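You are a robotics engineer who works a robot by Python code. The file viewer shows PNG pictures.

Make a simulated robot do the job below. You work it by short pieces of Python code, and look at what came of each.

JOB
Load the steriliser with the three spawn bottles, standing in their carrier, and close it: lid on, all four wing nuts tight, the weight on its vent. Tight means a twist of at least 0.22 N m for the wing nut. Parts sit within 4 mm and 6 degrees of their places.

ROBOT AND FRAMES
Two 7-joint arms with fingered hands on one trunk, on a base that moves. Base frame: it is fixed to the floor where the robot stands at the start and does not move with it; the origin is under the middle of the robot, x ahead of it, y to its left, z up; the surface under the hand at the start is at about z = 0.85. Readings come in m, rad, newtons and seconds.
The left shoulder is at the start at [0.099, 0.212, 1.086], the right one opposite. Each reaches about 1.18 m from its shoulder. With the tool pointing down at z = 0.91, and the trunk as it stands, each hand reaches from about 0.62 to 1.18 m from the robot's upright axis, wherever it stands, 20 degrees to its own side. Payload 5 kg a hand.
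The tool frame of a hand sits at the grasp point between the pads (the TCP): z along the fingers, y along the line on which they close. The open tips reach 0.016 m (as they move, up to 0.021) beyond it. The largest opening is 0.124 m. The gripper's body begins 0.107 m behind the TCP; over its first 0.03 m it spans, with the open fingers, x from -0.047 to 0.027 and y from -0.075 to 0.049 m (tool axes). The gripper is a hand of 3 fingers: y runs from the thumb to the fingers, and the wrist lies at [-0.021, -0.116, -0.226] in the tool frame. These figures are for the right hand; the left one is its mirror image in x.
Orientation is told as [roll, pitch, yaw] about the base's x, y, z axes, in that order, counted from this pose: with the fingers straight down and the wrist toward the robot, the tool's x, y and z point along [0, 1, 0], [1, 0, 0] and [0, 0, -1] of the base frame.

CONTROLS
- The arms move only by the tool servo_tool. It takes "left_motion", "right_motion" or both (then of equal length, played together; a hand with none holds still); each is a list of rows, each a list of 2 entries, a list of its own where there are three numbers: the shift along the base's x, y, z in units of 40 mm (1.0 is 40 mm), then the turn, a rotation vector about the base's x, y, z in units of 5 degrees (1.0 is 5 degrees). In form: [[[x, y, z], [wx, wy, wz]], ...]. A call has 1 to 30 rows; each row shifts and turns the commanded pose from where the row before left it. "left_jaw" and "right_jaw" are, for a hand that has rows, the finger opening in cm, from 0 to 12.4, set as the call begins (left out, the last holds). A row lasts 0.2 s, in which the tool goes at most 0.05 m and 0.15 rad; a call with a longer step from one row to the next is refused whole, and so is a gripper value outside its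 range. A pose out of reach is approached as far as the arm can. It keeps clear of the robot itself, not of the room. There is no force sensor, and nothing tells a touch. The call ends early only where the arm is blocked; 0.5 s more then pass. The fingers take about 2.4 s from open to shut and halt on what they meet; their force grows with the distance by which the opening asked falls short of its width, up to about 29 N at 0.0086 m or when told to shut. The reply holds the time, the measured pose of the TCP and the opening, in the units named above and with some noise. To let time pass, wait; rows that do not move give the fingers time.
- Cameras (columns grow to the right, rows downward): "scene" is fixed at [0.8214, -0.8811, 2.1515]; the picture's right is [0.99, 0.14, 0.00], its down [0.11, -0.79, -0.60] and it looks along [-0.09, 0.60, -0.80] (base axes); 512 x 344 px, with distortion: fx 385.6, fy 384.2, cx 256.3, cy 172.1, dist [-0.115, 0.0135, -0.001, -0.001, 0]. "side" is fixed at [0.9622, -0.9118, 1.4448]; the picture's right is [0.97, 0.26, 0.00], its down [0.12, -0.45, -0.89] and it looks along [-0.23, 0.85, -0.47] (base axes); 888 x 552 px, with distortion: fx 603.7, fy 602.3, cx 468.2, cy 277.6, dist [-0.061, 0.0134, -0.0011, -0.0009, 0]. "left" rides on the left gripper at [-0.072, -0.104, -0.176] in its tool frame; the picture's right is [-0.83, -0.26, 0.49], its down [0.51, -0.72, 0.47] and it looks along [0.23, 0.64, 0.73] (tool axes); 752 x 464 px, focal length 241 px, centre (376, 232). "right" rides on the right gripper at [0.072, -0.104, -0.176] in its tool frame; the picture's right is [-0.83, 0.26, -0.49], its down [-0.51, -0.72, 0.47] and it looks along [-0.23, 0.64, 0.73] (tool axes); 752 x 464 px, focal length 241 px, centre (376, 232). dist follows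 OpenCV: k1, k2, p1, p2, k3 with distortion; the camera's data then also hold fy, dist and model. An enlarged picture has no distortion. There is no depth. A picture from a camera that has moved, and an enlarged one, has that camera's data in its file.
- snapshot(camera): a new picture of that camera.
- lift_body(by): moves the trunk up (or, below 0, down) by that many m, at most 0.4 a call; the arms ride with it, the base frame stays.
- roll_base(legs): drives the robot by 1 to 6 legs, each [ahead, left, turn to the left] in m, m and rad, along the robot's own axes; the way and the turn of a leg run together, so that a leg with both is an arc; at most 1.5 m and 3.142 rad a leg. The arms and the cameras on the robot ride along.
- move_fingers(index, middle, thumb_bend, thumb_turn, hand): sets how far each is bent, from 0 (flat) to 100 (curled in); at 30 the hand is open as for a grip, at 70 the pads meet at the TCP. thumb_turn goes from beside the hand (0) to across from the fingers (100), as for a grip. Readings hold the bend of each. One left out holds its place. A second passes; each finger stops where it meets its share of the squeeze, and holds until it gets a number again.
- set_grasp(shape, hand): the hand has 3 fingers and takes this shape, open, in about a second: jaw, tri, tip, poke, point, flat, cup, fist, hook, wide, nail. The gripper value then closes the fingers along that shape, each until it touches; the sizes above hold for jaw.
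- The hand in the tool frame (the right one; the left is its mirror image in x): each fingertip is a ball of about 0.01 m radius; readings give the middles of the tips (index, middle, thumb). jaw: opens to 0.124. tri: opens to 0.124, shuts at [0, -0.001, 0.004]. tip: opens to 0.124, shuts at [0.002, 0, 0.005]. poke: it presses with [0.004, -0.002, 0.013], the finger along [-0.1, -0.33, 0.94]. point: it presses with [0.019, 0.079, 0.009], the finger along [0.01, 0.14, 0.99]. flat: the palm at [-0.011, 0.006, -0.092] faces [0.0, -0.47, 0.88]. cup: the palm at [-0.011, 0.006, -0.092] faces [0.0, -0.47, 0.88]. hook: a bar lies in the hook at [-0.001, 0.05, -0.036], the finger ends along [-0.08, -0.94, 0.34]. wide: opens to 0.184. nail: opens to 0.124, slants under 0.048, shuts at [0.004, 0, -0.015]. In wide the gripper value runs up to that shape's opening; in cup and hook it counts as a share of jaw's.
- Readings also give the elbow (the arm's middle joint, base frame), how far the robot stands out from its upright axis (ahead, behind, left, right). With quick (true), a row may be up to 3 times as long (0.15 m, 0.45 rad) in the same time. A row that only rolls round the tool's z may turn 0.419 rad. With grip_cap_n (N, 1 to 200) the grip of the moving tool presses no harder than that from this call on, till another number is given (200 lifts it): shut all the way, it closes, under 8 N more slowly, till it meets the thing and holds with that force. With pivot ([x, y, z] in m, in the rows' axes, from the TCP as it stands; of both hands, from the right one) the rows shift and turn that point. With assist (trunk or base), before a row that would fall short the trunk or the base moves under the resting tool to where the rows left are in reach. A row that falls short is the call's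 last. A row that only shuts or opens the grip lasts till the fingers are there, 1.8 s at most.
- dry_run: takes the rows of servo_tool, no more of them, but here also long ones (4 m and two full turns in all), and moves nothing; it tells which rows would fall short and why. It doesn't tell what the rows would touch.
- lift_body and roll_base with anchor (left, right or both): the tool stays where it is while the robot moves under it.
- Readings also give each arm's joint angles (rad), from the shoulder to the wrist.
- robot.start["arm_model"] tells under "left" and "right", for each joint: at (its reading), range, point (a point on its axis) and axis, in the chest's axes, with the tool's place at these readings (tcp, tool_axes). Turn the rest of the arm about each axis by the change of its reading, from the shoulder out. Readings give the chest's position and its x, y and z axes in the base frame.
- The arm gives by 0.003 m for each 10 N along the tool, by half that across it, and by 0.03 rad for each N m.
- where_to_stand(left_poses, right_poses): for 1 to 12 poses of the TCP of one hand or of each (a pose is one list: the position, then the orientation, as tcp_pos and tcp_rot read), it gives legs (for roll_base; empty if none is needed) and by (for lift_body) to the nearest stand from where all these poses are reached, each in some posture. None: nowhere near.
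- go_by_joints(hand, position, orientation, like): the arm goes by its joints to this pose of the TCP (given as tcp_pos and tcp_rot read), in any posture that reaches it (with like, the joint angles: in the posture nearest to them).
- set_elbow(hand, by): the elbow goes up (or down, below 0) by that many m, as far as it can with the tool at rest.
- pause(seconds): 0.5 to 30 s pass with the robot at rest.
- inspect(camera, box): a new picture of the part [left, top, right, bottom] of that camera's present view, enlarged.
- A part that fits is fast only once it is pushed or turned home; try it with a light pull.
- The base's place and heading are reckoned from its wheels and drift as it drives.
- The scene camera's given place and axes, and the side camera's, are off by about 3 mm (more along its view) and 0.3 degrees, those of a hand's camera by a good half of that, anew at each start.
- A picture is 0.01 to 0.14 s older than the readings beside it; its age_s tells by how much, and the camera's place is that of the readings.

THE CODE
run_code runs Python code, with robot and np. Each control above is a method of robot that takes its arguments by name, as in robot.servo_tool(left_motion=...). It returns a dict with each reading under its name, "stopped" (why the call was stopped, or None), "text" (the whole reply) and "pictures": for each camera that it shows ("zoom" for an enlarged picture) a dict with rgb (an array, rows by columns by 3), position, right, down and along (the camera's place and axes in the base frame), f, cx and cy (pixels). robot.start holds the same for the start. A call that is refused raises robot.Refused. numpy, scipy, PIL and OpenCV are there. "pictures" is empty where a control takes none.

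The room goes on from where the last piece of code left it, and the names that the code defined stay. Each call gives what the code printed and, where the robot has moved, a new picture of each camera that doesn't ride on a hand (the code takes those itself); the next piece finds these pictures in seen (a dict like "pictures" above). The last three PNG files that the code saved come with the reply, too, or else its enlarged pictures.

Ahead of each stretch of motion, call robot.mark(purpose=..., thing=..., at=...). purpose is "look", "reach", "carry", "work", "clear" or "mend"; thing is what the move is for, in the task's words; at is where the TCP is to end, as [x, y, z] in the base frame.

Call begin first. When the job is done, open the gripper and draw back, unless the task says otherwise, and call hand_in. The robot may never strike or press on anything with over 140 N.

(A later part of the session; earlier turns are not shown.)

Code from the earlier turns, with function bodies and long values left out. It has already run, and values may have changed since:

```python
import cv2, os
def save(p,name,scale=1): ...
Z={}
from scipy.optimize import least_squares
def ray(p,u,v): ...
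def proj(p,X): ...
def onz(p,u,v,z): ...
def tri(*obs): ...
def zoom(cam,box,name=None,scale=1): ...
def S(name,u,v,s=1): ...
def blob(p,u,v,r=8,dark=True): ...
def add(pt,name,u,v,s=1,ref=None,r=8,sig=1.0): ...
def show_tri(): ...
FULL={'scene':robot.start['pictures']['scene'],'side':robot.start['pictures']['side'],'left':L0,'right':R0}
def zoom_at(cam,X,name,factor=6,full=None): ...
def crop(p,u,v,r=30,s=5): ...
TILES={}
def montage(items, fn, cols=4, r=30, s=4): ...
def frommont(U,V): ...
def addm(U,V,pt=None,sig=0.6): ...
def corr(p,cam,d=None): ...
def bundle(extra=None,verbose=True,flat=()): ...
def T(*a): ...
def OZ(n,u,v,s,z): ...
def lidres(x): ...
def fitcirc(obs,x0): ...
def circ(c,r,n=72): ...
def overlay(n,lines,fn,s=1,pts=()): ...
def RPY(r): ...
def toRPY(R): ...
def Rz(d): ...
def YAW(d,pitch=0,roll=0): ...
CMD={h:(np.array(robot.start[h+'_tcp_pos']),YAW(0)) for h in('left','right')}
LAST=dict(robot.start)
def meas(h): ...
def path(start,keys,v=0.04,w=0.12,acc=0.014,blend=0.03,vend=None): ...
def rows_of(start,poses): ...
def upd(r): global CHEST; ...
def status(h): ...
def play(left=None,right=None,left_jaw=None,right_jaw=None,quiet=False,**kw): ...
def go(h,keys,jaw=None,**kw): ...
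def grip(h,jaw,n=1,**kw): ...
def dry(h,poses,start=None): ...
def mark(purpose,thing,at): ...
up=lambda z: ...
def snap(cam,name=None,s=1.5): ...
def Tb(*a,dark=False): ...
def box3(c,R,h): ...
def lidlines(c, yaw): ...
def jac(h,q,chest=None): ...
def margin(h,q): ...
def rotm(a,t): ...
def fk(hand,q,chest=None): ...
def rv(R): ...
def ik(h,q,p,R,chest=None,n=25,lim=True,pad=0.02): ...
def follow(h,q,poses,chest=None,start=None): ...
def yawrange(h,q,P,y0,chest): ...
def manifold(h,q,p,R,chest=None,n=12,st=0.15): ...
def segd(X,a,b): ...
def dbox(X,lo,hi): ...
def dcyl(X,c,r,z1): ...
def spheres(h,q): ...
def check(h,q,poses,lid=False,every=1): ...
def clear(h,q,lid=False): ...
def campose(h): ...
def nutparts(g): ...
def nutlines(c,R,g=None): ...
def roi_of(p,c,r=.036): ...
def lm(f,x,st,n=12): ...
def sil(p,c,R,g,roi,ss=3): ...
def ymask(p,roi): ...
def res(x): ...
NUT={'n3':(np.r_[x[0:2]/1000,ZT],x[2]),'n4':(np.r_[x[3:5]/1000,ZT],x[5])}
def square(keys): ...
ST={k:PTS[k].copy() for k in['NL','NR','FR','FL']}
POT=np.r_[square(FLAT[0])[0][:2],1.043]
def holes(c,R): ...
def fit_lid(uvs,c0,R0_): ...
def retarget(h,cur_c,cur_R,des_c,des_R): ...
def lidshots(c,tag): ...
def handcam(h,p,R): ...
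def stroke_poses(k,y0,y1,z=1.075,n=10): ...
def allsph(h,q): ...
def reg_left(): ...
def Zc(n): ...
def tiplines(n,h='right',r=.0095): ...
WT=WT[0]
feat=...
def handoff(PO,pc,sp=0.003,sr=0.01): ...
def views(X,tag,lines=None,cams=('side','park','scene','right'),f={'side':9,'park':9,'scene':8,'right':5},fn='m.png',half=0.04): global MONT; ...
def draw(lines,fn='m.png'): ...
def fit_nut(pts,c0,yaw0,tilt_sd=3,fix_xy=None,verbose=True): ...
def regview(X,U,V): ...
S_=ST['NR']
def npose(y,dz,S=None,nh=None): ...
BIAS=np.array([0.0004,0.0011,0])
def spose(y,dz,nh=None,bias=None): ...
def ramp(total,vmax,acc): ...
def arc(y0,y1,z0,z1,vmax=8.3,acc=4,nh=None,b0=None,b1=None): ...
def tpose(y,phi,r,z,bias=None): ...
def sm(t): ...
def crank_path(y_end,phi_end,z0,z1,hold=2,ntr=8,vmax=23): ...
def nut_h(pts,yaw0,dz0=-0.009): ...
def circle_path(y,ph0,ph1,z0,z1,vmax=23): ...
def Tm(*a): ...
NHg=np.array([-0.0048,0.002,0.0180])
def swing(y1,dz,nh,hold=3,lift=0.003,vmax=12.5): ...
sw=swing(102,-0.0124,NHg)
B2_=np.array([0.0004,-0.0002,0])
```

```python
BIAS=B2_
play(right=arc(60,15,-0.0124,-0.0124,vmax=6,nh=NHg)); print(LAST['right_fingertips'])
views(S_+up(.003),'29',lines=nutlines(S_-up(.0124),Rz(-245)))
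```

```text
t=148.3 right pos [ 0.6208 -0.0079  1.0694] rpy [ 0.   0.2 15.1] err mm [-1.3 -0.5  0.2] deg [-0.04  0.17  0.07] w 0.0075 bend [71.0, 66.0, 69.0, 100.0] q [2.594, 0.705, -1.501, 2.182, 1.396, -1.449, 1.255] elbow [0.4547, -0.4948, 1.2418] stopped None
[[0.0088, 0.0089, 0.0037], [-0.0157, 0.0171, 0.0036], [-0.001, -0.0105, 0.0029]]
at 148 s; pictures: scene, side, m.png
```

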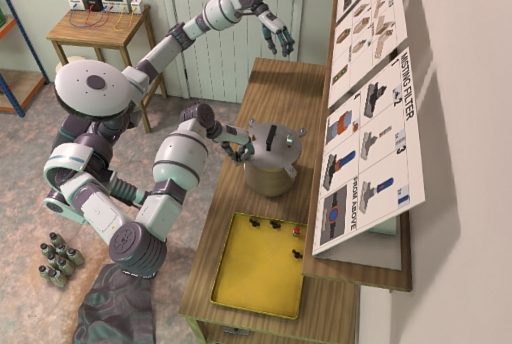

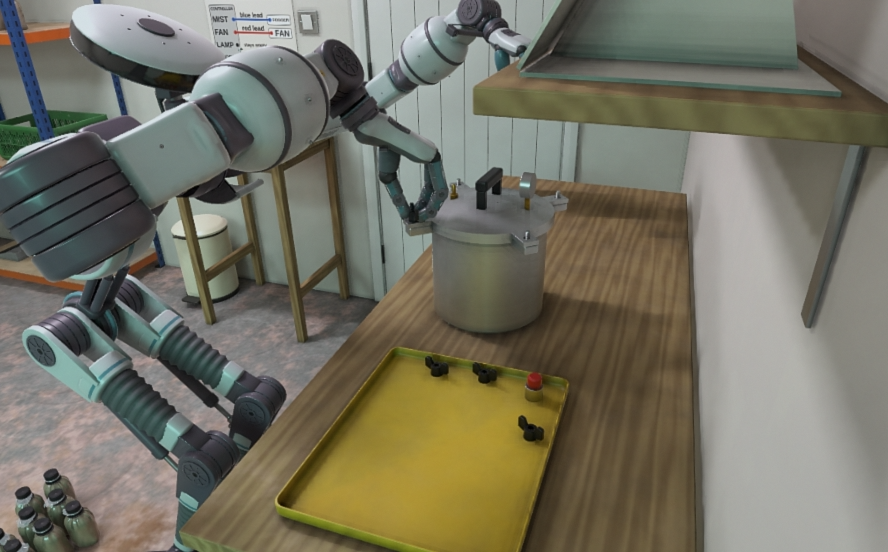

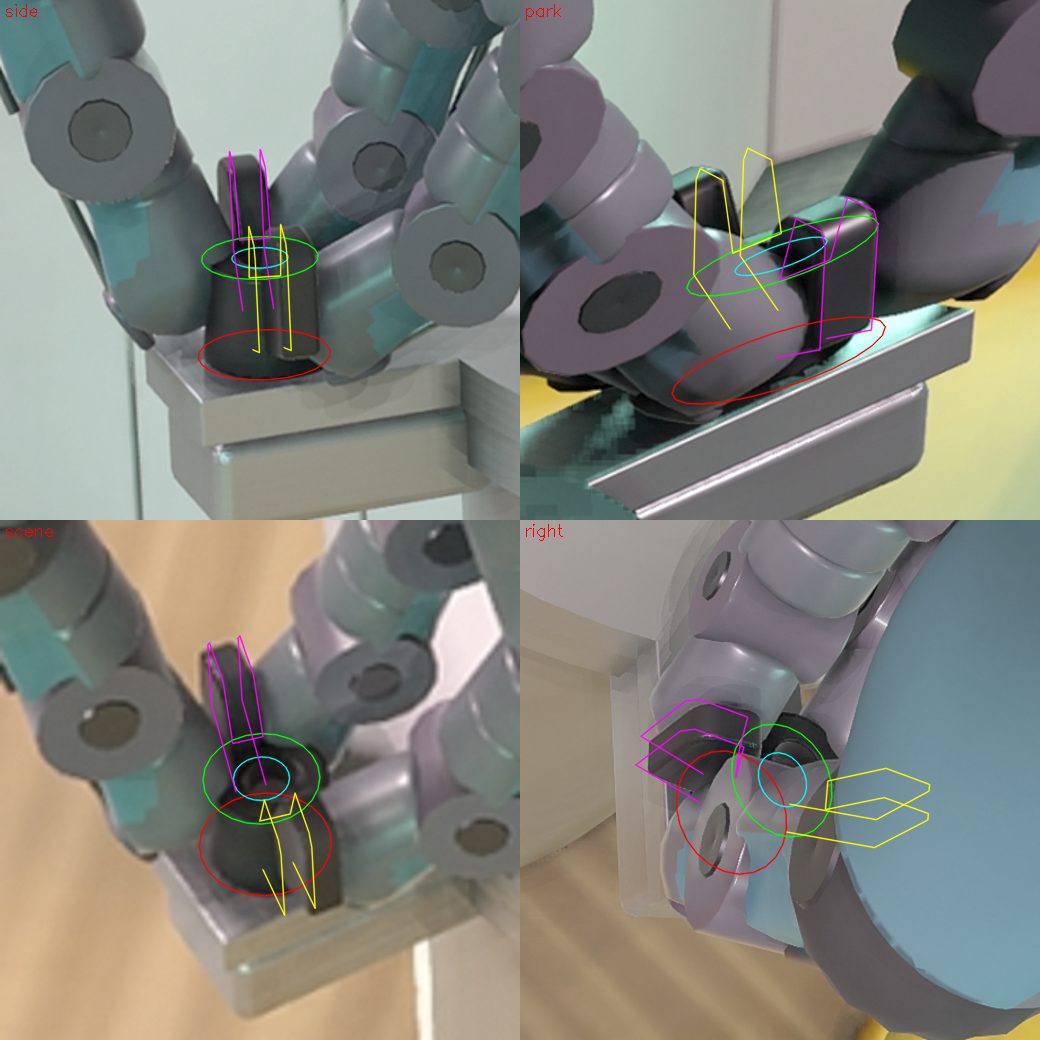

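```python
import scipy.signal
def track(nref,X,cam,name,r=22,search=25):
    """where the patch round X in picture nref is now; returns (name,u,v) of X's feature"""
    ref=Z[nref]; u,v=REFUV[nref]; zoom_at(cam,X,name,6); cur=Z[name]
    g=lambda p: cv2.cvtColor(np.asarray(p['rgb']).astype(np.uint8),cv2.COLOR_RGB2GRAY).astype(np.float32)
    s=cur['f']/ref['f']; 
    u2,v2=(u-ref['cx'])*s+cur['cx'],(v-ref['cy'])*s+cur['cy']
    tpl=cv2.getRectSubPix(g(ref),(2*r+1,2*r+1),(float(u),float(v))); win=cv2.getRectSubPix(g(cur),(2*(r+search)+1,)*2,(float(u2),float(v2)))
    m=cv2.matchTemplate(win,tpl,cv2.TM_CCOEFF_NORMED); iy,ix=np.unravel_index(m.argmax(),m.shape)
    sub=lambda a,b,c:0.5*(a-c)/(a-2*b+c)
    dx=sub(*m[iy,ix-1:ix+2]) if 0<ix<2*search else 0; dy=sub(*m[iy-1:iy+2,ix]) if 0<iy<2*search else 0
    return name,u2+ix-search+dx,v2+iy-search+dy,m.max()
ST0={k:v.copy() for k,v in ST.items()}; POT0=POT.copy()
REFUV={f'{c}_{k}_11':tuple(proj(Zc(f'{c}_{k}_11'),ST0[k])[0]) for k in ST for c in 'sc'}
def potpose(keys,verbose=True):
    ob=[]
    for k in keys:
        for c,cam,r in(('s','side',20),('c','scene',12)):
            n,u,v,q=track(f'{c}_{k}_11',ST[k],cam,f'{c}_{k}_t',r=r,search=30)
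            if q>0.8: ob.append((k,n,u,v))
            elif verbose: print('lost',k,cam,round(q,2))
    def P(x,k): return POT0+Rz(x[2])@(ST0[k]-POT0)+[x[0]/1000,x[1]/1000,0]
    def res(x):
        r=[]
        for k,n,u,v in ob:
            o,d=ray(Zc(n),u,v); e=P(x,k)-o; r+=list((e-d*(e@d))*1000)
        return np.r_[r,x*1e-3]
    s=least_squares(res,np.zeros(3))
    if verbose: print('pot shift mm,deg',s.x,'res',np.abs(s.fun).max().round(2),len(ob))
    return s.x,{k:P(s.x,k) for k in ST0}
x,STn=potpose(['NL','FR','FL']); print({k:(STn[k]-ST0[k])*1000 for k in STn})
S_=STn['NR']
nut_h([((21.6,-2.4,9.2),277,358),((21.6,-2.4,9.2),310,913),((21.6,2.4,9.2),340,906),((-20.3,0,26),237,156),((-20.3,0,26),215,643)],-57,-0.0124)
```

```text
pot shift mm,deg [1.0339 0.2077 0.3431] res 0.09 6
{'NL': array([ 0.3663, -0.3233,  0.    ]), 'NR': array([ 1.5662, -0.4593,  0.    ]), 'FR': array([1.7002, 0.7388, 0.    ]), 'FL': array([0.5029, 0.8744, 0.    ])}
dz mm -12.66 wing -58.4
at 148 s; pictures: 408_zoom.png, 409_zoom.png, 410_zoom.png
```

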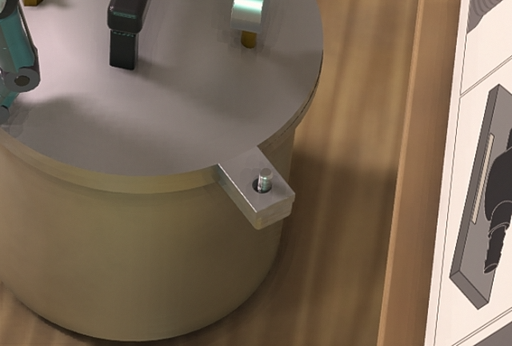

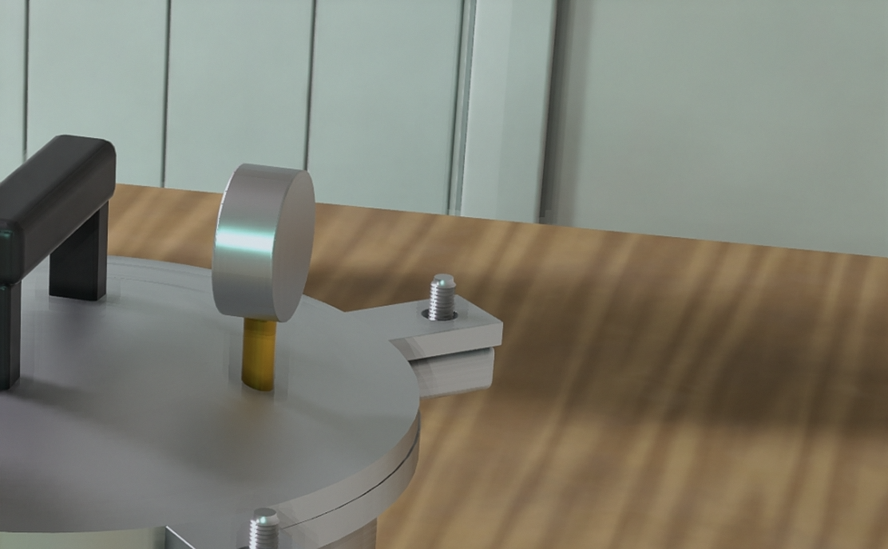

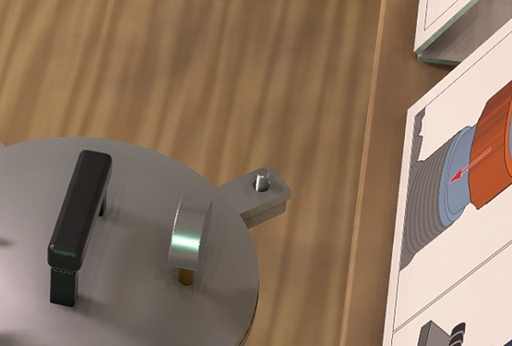

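```python
p,R=CMD['right']; nh=R.T@(S_+up(-0.0124)-BIAS-p); print(nh)
nh2=nh+[0,0.0008,0]
a=[spose(15-15*f,-0.0124,nh+(nh2-nh)*f) for f in ramp(15,4,3)]
play(right=a+[a[-1]]); print(LAST['right_fingertips'])
x,STn=potpose(['NL','FR','FL']); S_=STn['NR']
views(S_+up(.003),'30',lines=nutlines(S_-up(.0126),Rz(-58.4)))
```

```text
[-0.0056  0.0034  0.018 ]
t=149.7 right pos [ 0.6217 -0.0061  1.0682] rpy [ 0.2 -0.3  0.2] err mm [-0.9  0.2 -1. ] deg [ 0.17 -0.34  0.23] w 0.0074 bend [70.0, 65.0, 69.0, 100.0] q [2.623, 0.641, -1.527, 2.178, 1.37, -1.593, 1.531] elbow [0.4672, -0.4683, 1.2588] stopped None
[[0.0084, 0.0091, 0.0034], [-0.015, 0.0171, 0.0047], [-0.001, -0.0105, 0.0029]]
pot shift mm,deg [1.0447 0.2397 0.3485] res 0.09 6
at 150 s; pictures: scene, side, m.png
```

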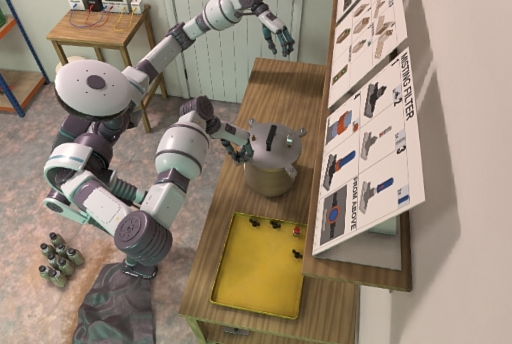

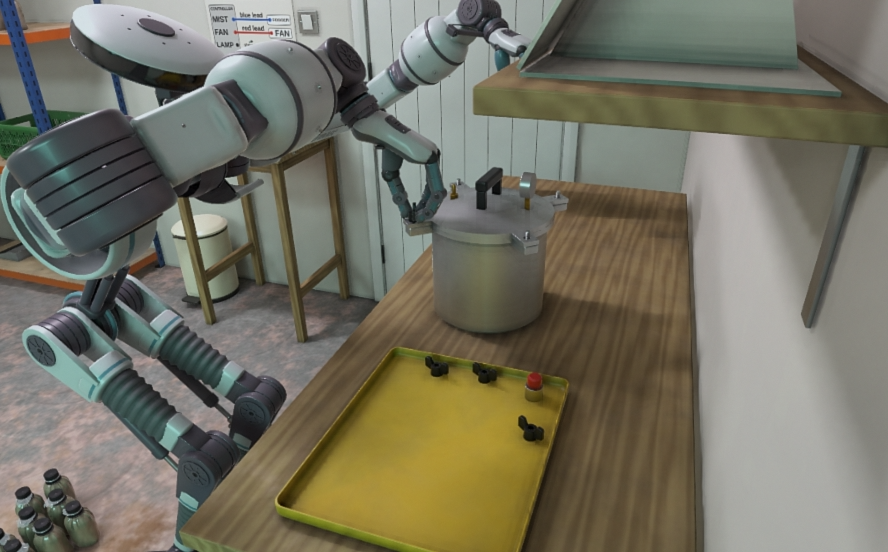

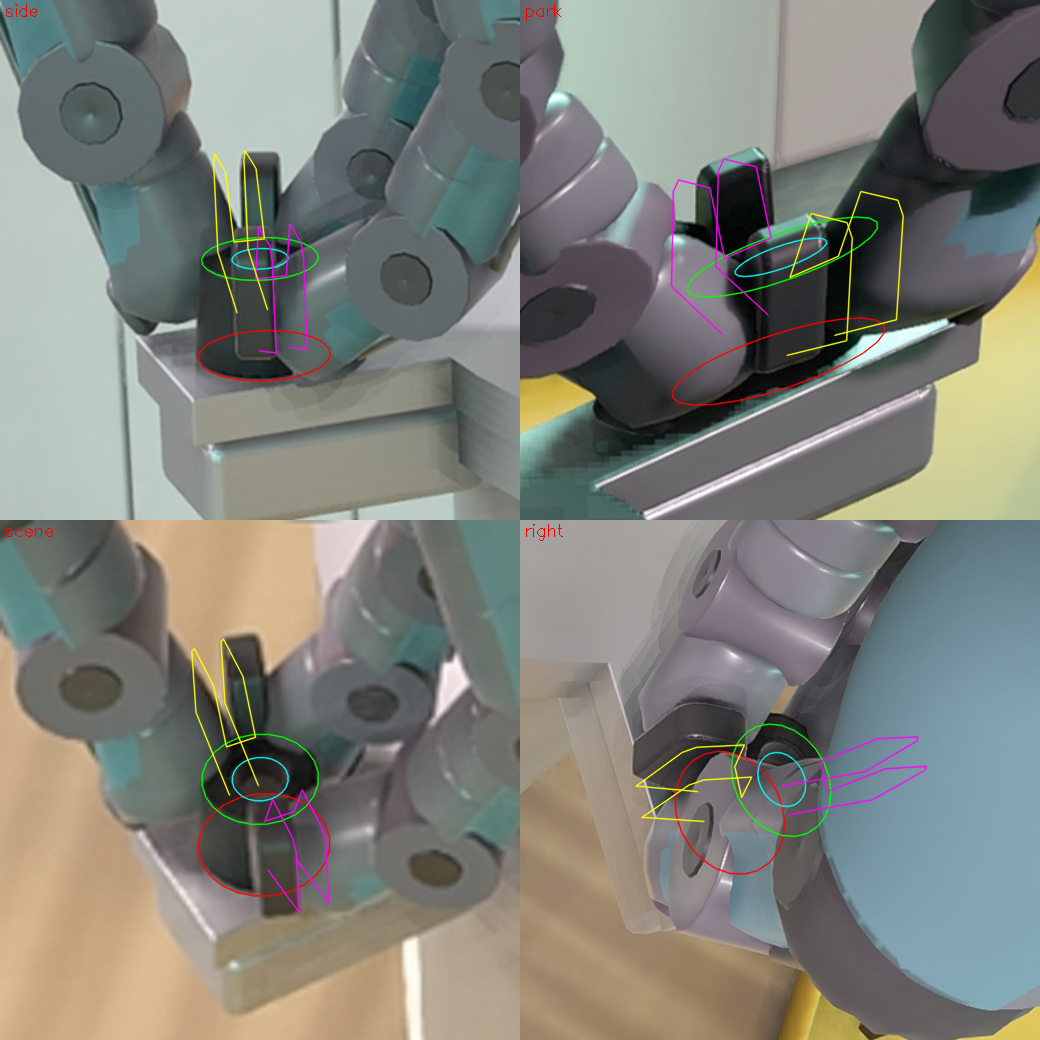

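```python
nut_h([((21.6,-2.4,9.2),237,359),((21.6,-2.4,9.2),265,916),((21.6,2.4,9.2),294,912),((-20.3,0,26),260,152),((-20.3,0,26),242,634)],-72,-0.0124)
def turn_more(deg,dz=-0.0124,vmax=5,dnh=(0,0,0)):
    p,R=CMD['right']; y0=np.degrees(toRPY(R)[2]); nh=R.T@(S_+up(dz)-BIAS-p)
    a=[spose(y0-deg*f,dz,nh+np.array(dnh)*f) for f in ramp(deg,vmax,3)]
    play(right=a+[a[-1]]); print(LAST['right_fingertips'],'nh',nh)
turn_more(25)
x,STn=potpose(['NL','FR','FL']); S_=STn['NR']
views(S_+up(.003),'31',lines=nutlines(S_-up(.0126),Rz(-97.5)))
```

```text
dz mm -12.9 wing -72.9
t=151.5 right pos [ 0.6239 -0.0048  1.0699] rpy [  0.5  -0.2 -24.9] err mm [-1.5  0.3  0.7] deg [ 0.34 -0.35  0.13] w 0.0073 bend [71.0, 65.0, 69.0, 100.0] q [2.683, 0.522, -1.59, 2.112, 1.443, -1.808, 1.95] elbow [0.4788, -0.418, 1.2863] stopped None
[[0.0084, 0.0091, 0.0034], [-0.0145, 0.0176, 0.0035], [-0.001, -0.0105, 0.0029]] nh [-0.0056  0.0042  0.018 ]
pot shift mm,deg [1.0931 0.1488 0.3882] res 0.11 6
at 152 s; pictures: scene, side, m.png
```

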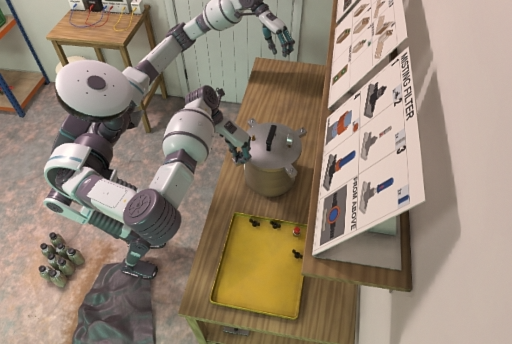

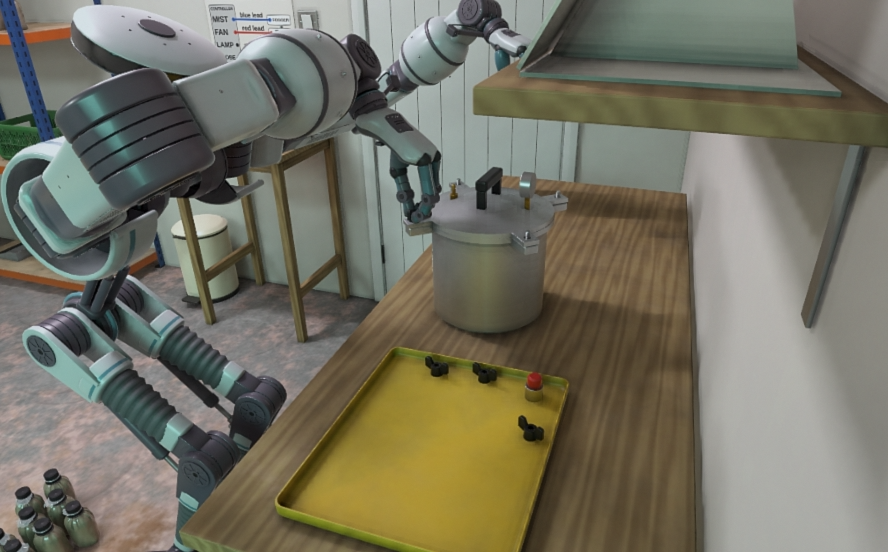

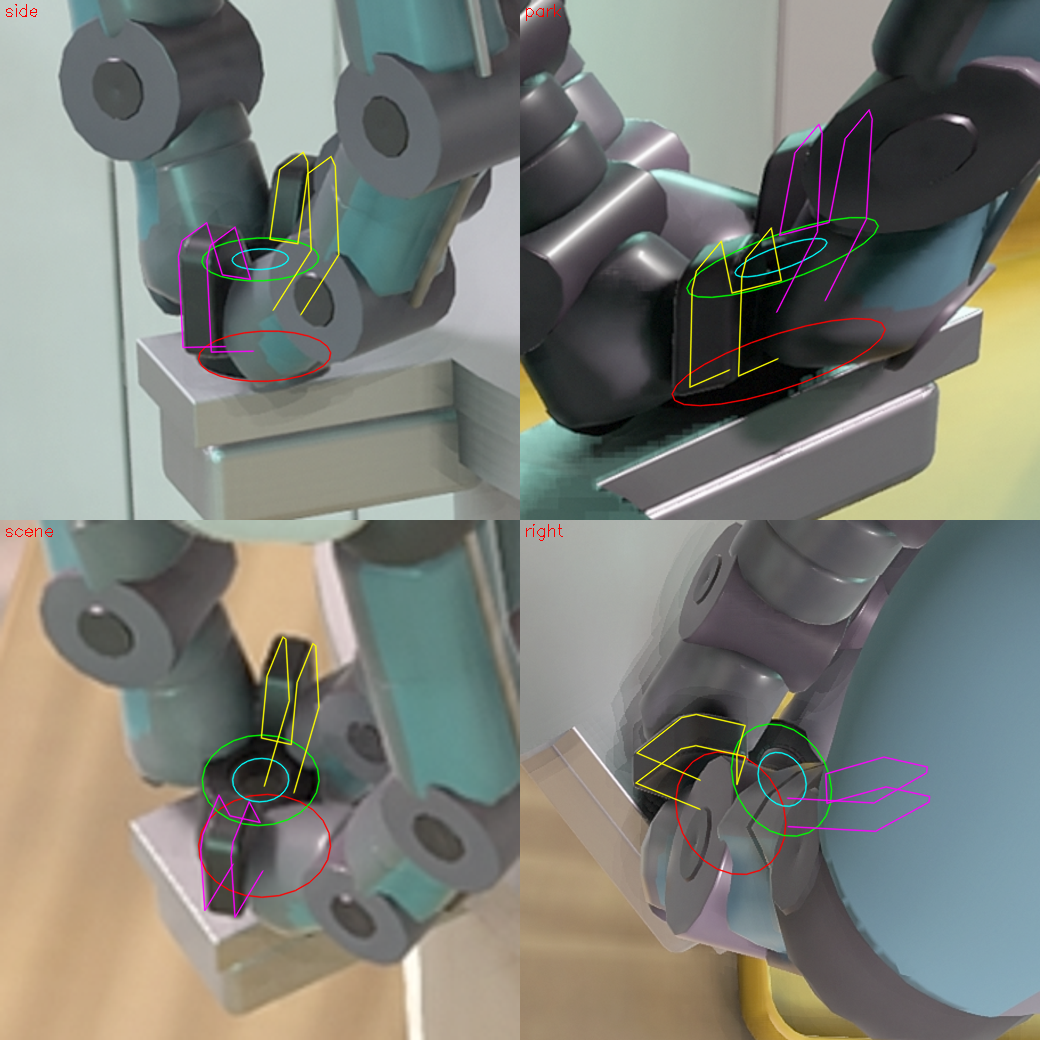

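```python
turn_more(53,vmax=6)
x,STn=potpose(['NL','FR','FL']); S_=STn['NR']
views(S_+up(.003),'32',lines=nutlines(S_-up(.0126),Rz(-149.5)))
```

```text
t=154.1 right pos [ 0.6307 -0.0054  1.0685] rpy [  0.1   0.1 -77.9] err mm [-1.   1.2 -0.7] deg [ 0.07 -0.04  0.14] w 0.0086 bend [71.0, 65.0, 69.0, 100.0] q [2.808, 0.316, -1.801, 1.838, 1.88, -2.011, 2.733] elbow [0.4848, -0.3267, 1.3446] stopped None
[[0.0084, 0.0089, 0.0035], [-0.0163, 0.0185, 0.0037], [-0.0003, -0.0117, 0.0033]] nh [-0.0057  0.0044  0.018 ]
lost FR side 0.51
pot shift mm,deg [1.353  0.2129 0.5196] res 0.17 5
at 154 s; pictures: scene, side, m.png
```

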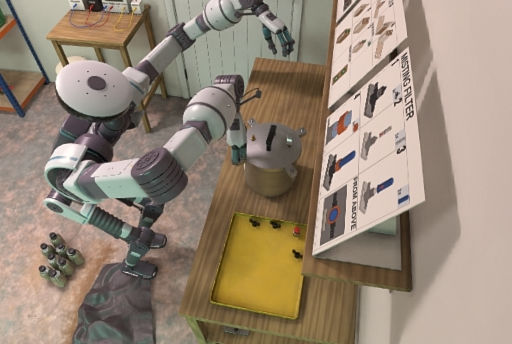

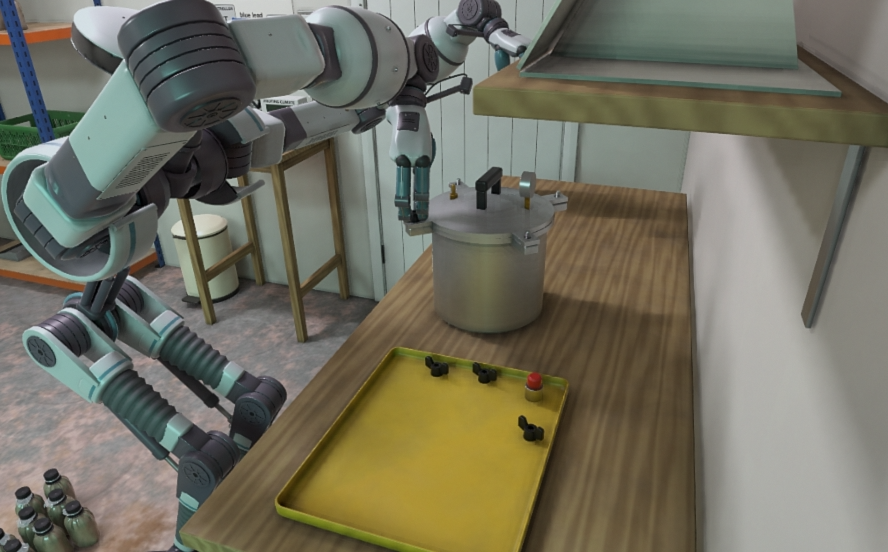

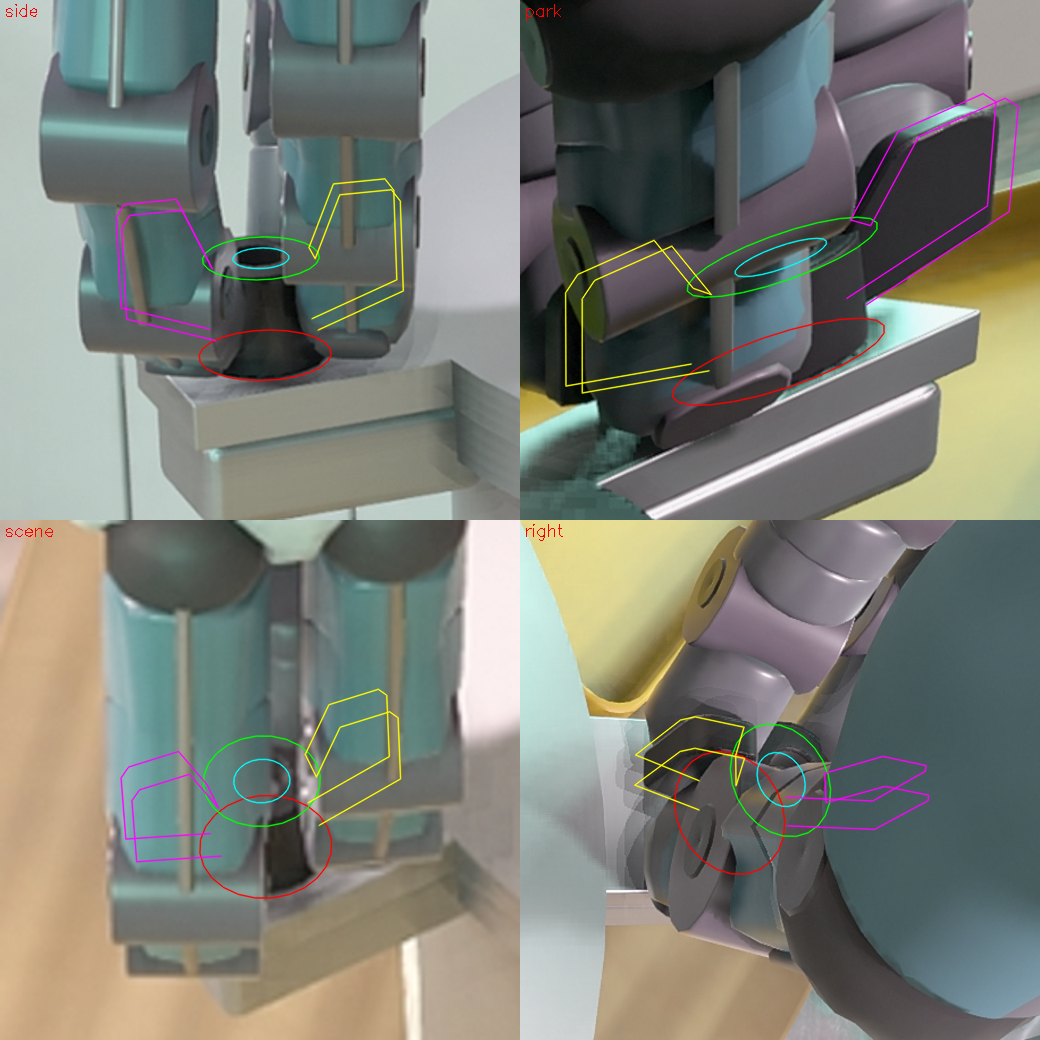

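```python
zoom('side',[395,150,580,275],'s_lid'); save(Z['s_lid'],'o1.png',1.3)
items=[]
for k in ['NL','FR','FL']:
    for cam in('side','left'):
        n=f'{"s" if cam=="side" else "p"}_{k}_33'; zoom_at(cam,STn[k],n,6); items.append((f'{k} {cam}',n,STn[k]-up(.008)))
montage(items,'m.png',cols=2,r=90,s=2)
```

```text
at 154 s; pictures: s_lid.png, o1.png, m.png
```

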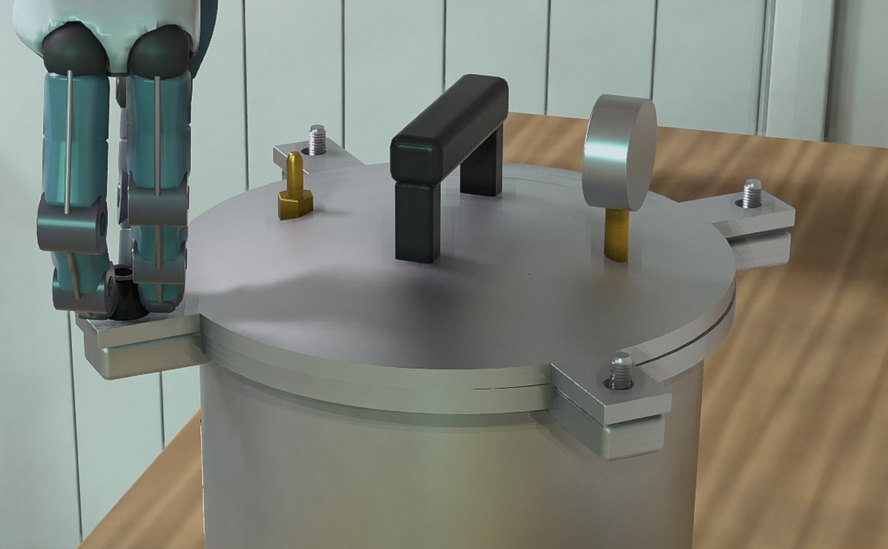

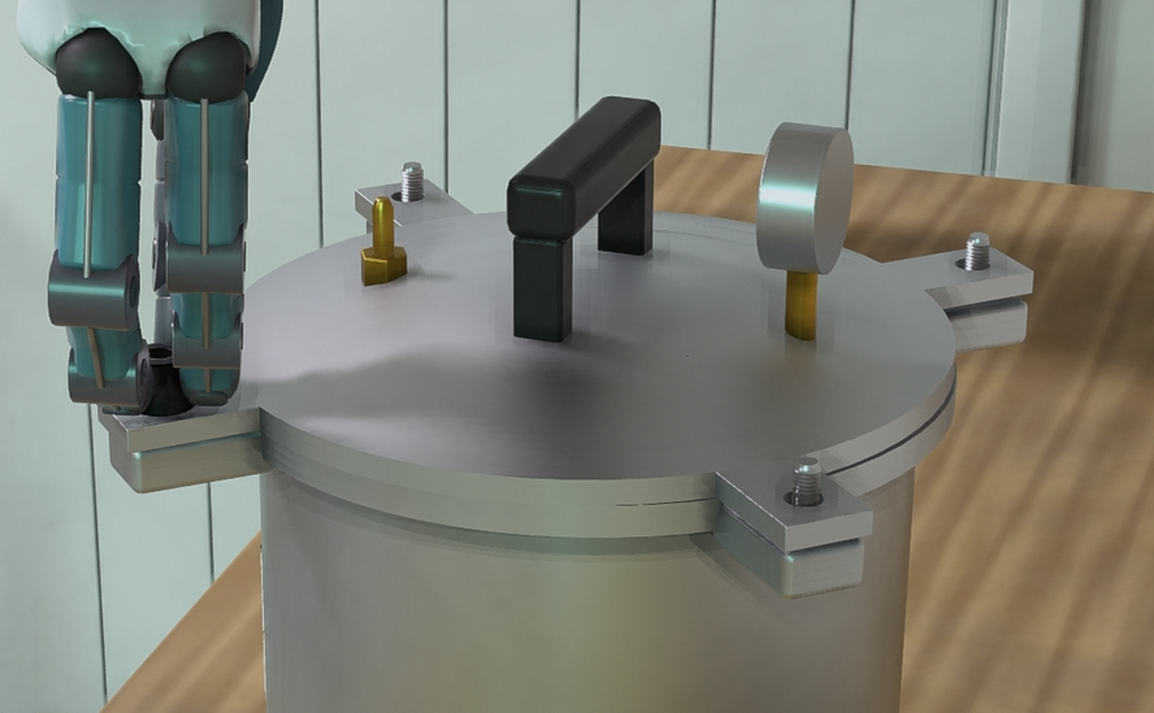

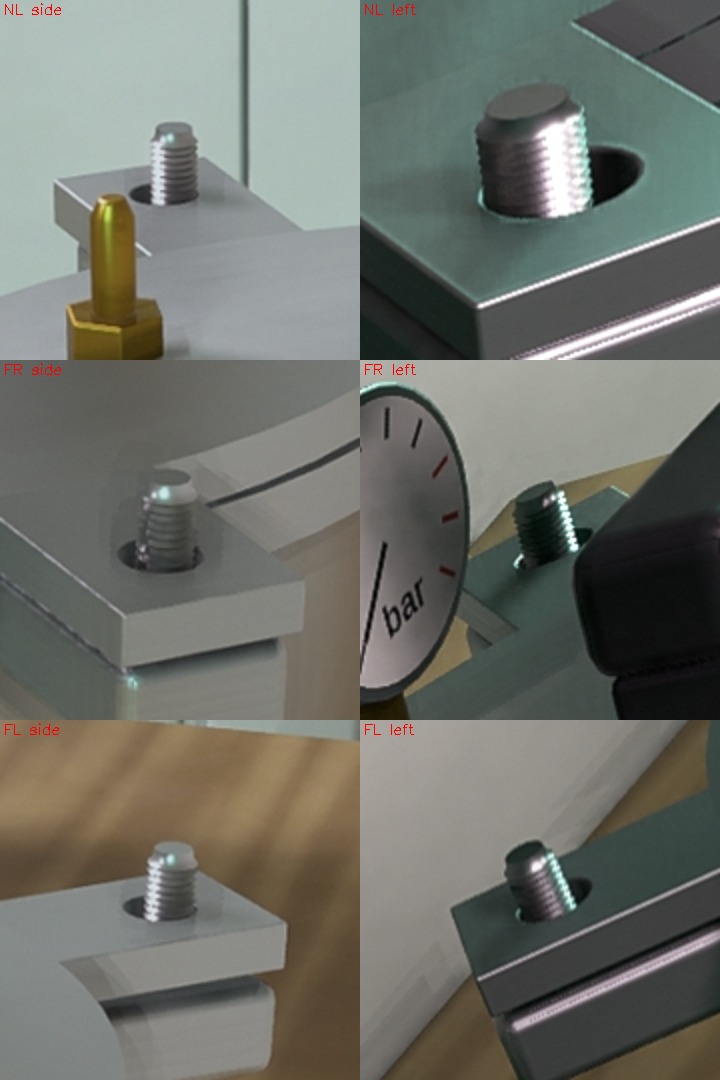

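```python
mark('mend','wing nut',spose(60,-0.0124,NHg)[0])
p,R=CMD['right']; nh=R.T@(S_+up(-0.0124)-BIAS-p)
a=[spose(-78+135*f,-0.0124,nh+(NHg+[0,0.0006,0]-nh)*sm(f*2)) for f in ramp(135,8.3,3)]
play(right=a+[a[-1]]); print(LAST['right_fingertips'])
x,STn=potpose(['NL','FR','FL']); S_=STn['NR']
views(S_+up(.003),'34',lines=nutlines(S_-up(.0124),Rz(-35)))
items=[]
for k in ['NL','FR','FL']:
    n=f's_{k}_34'; zoom_at('side',STn[k],n,6); items+=[(f'{k} flat',f's_{k}_11',ST0[k]-up(.008)),(f'{k} now',n,STn[k]-up(.008))]
T0=dict(TILES); montage(items,'o1.png',cols=2,r=80,s=2); TILES.clear(); TILES.update(T0)
```

```text
t=158.4 right pos [ 0.6204 -0.0109  1.0692] rpy [-0.2  0.  57.1] err mm [-1.6  1.   0. ] deg [-0.09 -0.14  0.12] w 0.0087 bend [70.0, 69.0, 70.0, 100.0] q [2.428, 0.794, -1.368, 2.084, 1.674, -1.197, 0.365] elbow [0.4457, -0.5259, 1.1827] stopped None
[[0.0079, 0.0098, 0.0041], [-0.0165, 0.0146, 0.0019], [0.0052, -0.0079, 0.002]]
pot shift mm,deg [ 1.1457 -0.8776  1.1301] res 0.09 6
at 158 s; pictures: scene, side, m.png, o1.png
```

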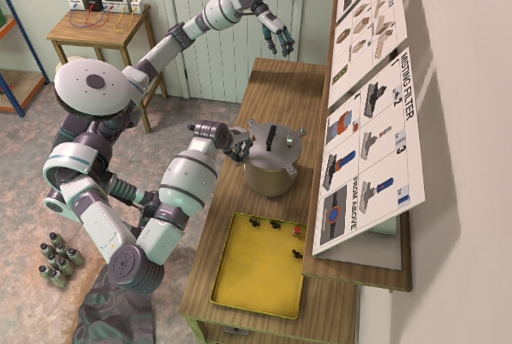

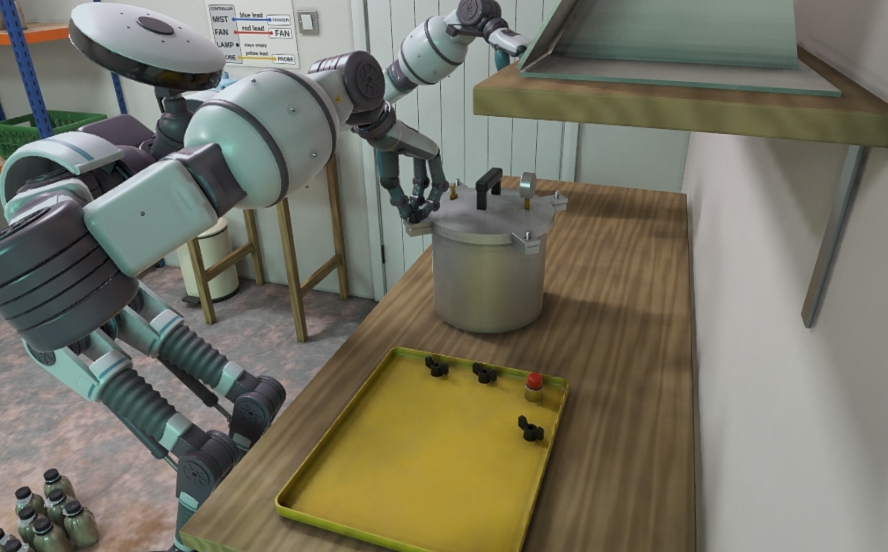

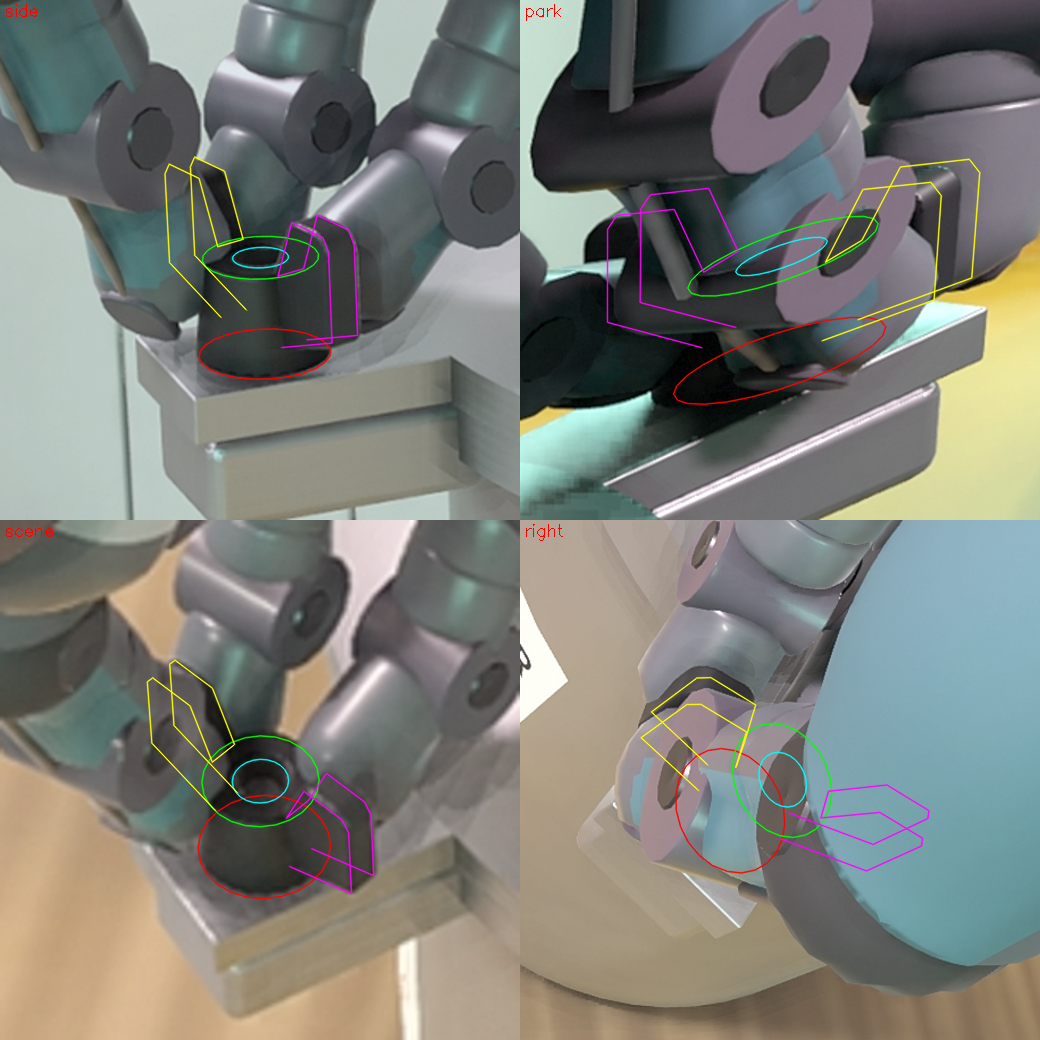

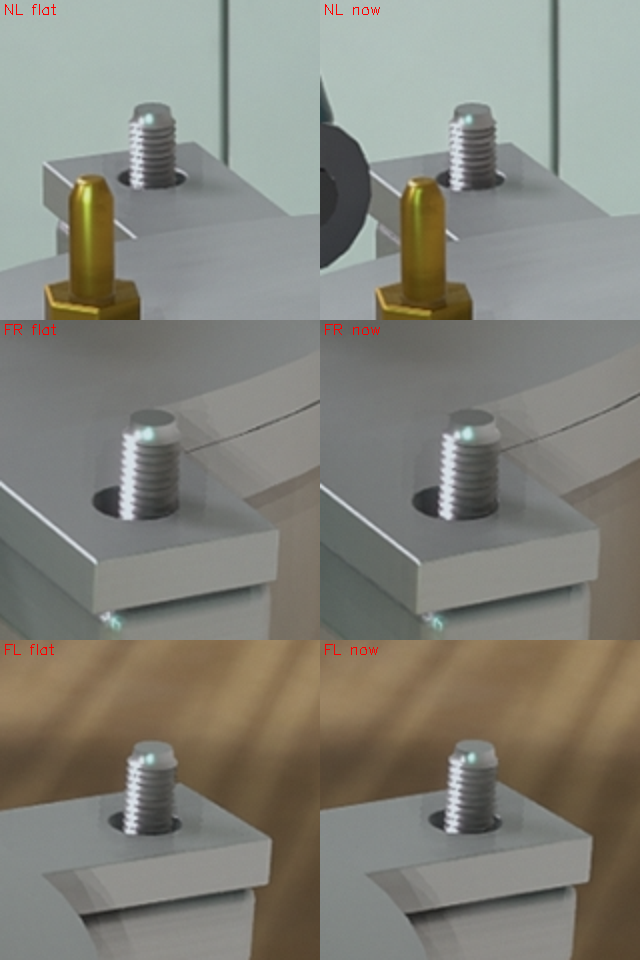

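```python
ST.update(STn); WING={'NR':-35}
print('rim at n3',[OZ('s_n3',u,v,1,.867) for u,v in[(585,400),(612,320)]], OZ('s_n3',434,404,1,.867))
c3,a3=NUT['n3']; c3=np.r_[OZ('s_n3',434,404,1,.867)[:2],0.851]; R3=YAW(76)
HID=np.array([0.0004,-0.0018,-0.003])     # true minus read, low on the tray
g3=c3+up(0.0175)-R3@np.array([-0.0045,0.001,0])-HID+[-0.001,0,0]
p0,R0_=CMD['right']
mark('clear','wing nut',p0+up(.04))
grip('right',3.3,grip_cap_n=12)
mark('reach','wing nut',g3)
pr=path(CMD['right'],[(p0+up(.045),R0_,0.02,0.018),(np.array([.70,-.15,1.105]),YAW(68),0.045,0.05),(g3+[-0.006,0,.07],R3,0.045,0.025),(g3+up(.03),R3,0.018)],acc=0.012)
qR=np.array(LAST['right_joint angles']); check('right',qR,pr+[(g3,R3)],lid=True)
play(right=pr+[pr[-1]])
snap('right','r_35'); items=[]
FE={'n3':c3+up(.016),'n2':feat['n2'],'n1':feat['n1'],'WT':WT,'FR':ST['FR']}
for k,X in FE.items():
    u,v=proj(FULL['right'],X)[0]
    if 10<u<742 and 10<v<454: n=f'r_{k}_35'; zoom_at('right',X,n,5); items.append((k,n,X))
montage(items,'m.png',cols=3,r=60,s=3)
zoom('side',[480,370,590,470],'s_35'); overlay('s_35',tiplines('s_35',r=.0087)+nutlines(c3,Rz(a3)),'o1.png')
```

```text
rim at n3 [array([ 0.9139, -0.2583,  0.867 ]), array([ 0.9162, -0.2305,  0.867 ])] [ 0.8821 -0.2682  0.867 ]
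t=160.0 right pos [ 0.6228 -0.0106  1.0695] rpy [-0.1  0.2 57.1] err mm [0.8 1.3 0.3] deg [-0.18  0.05  0.07] w 0.0351 bend [60.0, 58.0, 58.0, 100.0] q [2.428, 0.794, -1.368, 2.079, 1.679, -1.199, 0.361] elbow [0.4496, -0.5259, 1.182] stopped None
right ik err 0.0002 margin 0.441 {'shelf': 0.101, 'table': 0.142, 'pot': 0.133, 'lid': 0.143} qend [ 2.0699  0.803  -1.3344  1.2446  1.9554 -1.2823 -0.9509] elbow [ 0.4533 -0.5321  1.054 ]
t=164.0 right pos [ 0.8768 -0.2669  0.901 ] rpy [ 0.1 -0.2 75.8] err mm [ 0.7 -0.7 -0.5] deg [ 0.18  0.01 -0.2 ] w 0.0352 bend [60.0, 60.0, 58.0, 100.0] q [2.094, 0.799, -1.314, 1.239, 1.955, -1.318, -0.93] elbow [0.4561, -0.5331, 1.0684] stopped None
at 164 s; pictures: scene, side, m.png, s_35.png, o1.png
```

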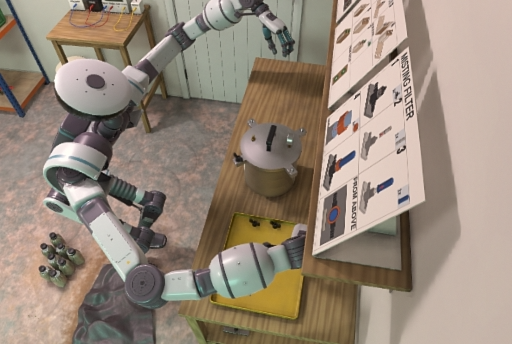

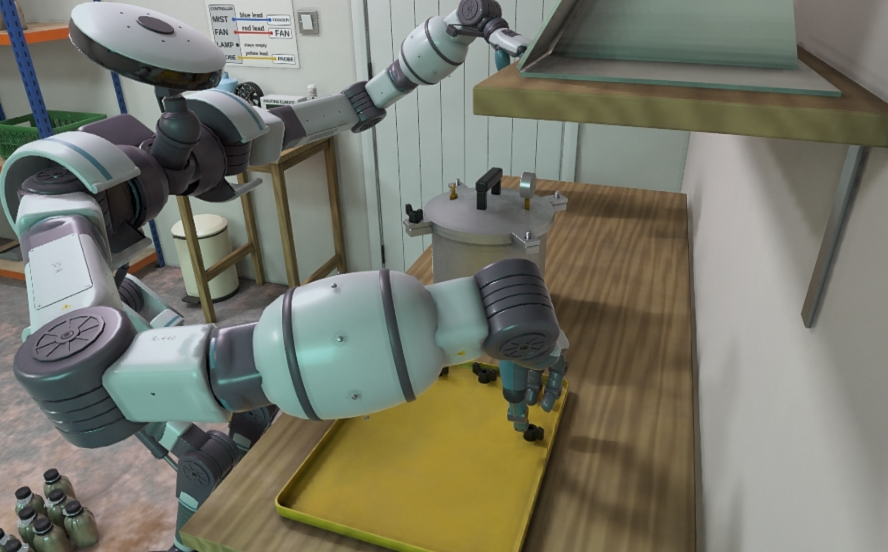

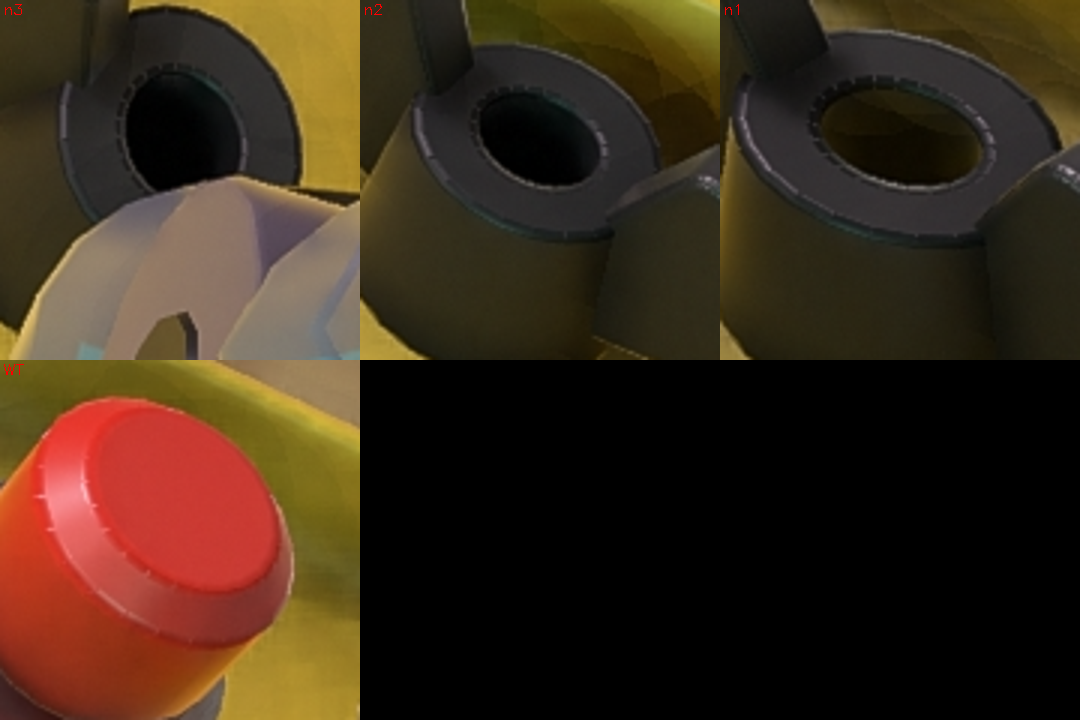

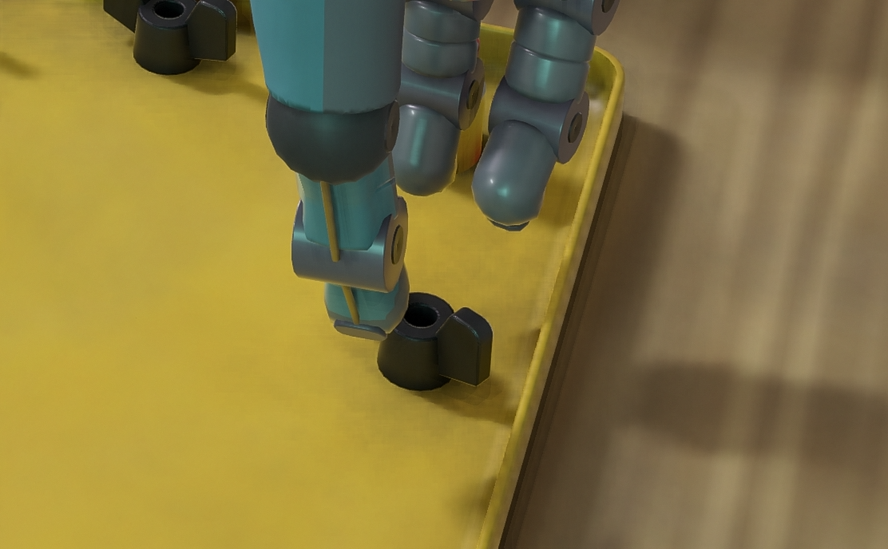

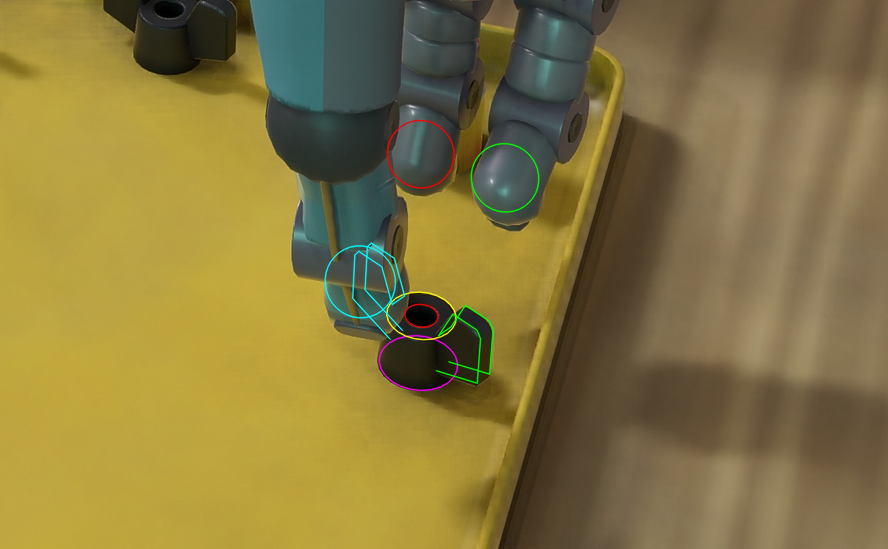

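```python
PO=[(FE[frommont(U,V)[0]],)+frommont(U,V)[1:] for U,V in[(182,135),(540,137),(903,134),(187,497)]]
x=handoff(PO,meas('right')[0])
err=meas('right')[0]-CMD['right'][0]; print('true-cmd',(x[:3]+err)*1000)
```

```text
true-minus-read mm [ 1.9072 -1.5132 -1.2378] deg [-0.2057  0.0704  0.0862] sd [0.666  0.48   1.0366] res 0.15426914974693565
true-cmd [ 2.6177 -2.1658 -1.7378]
at 164 s; pictures: none, as the robot has not moved
```

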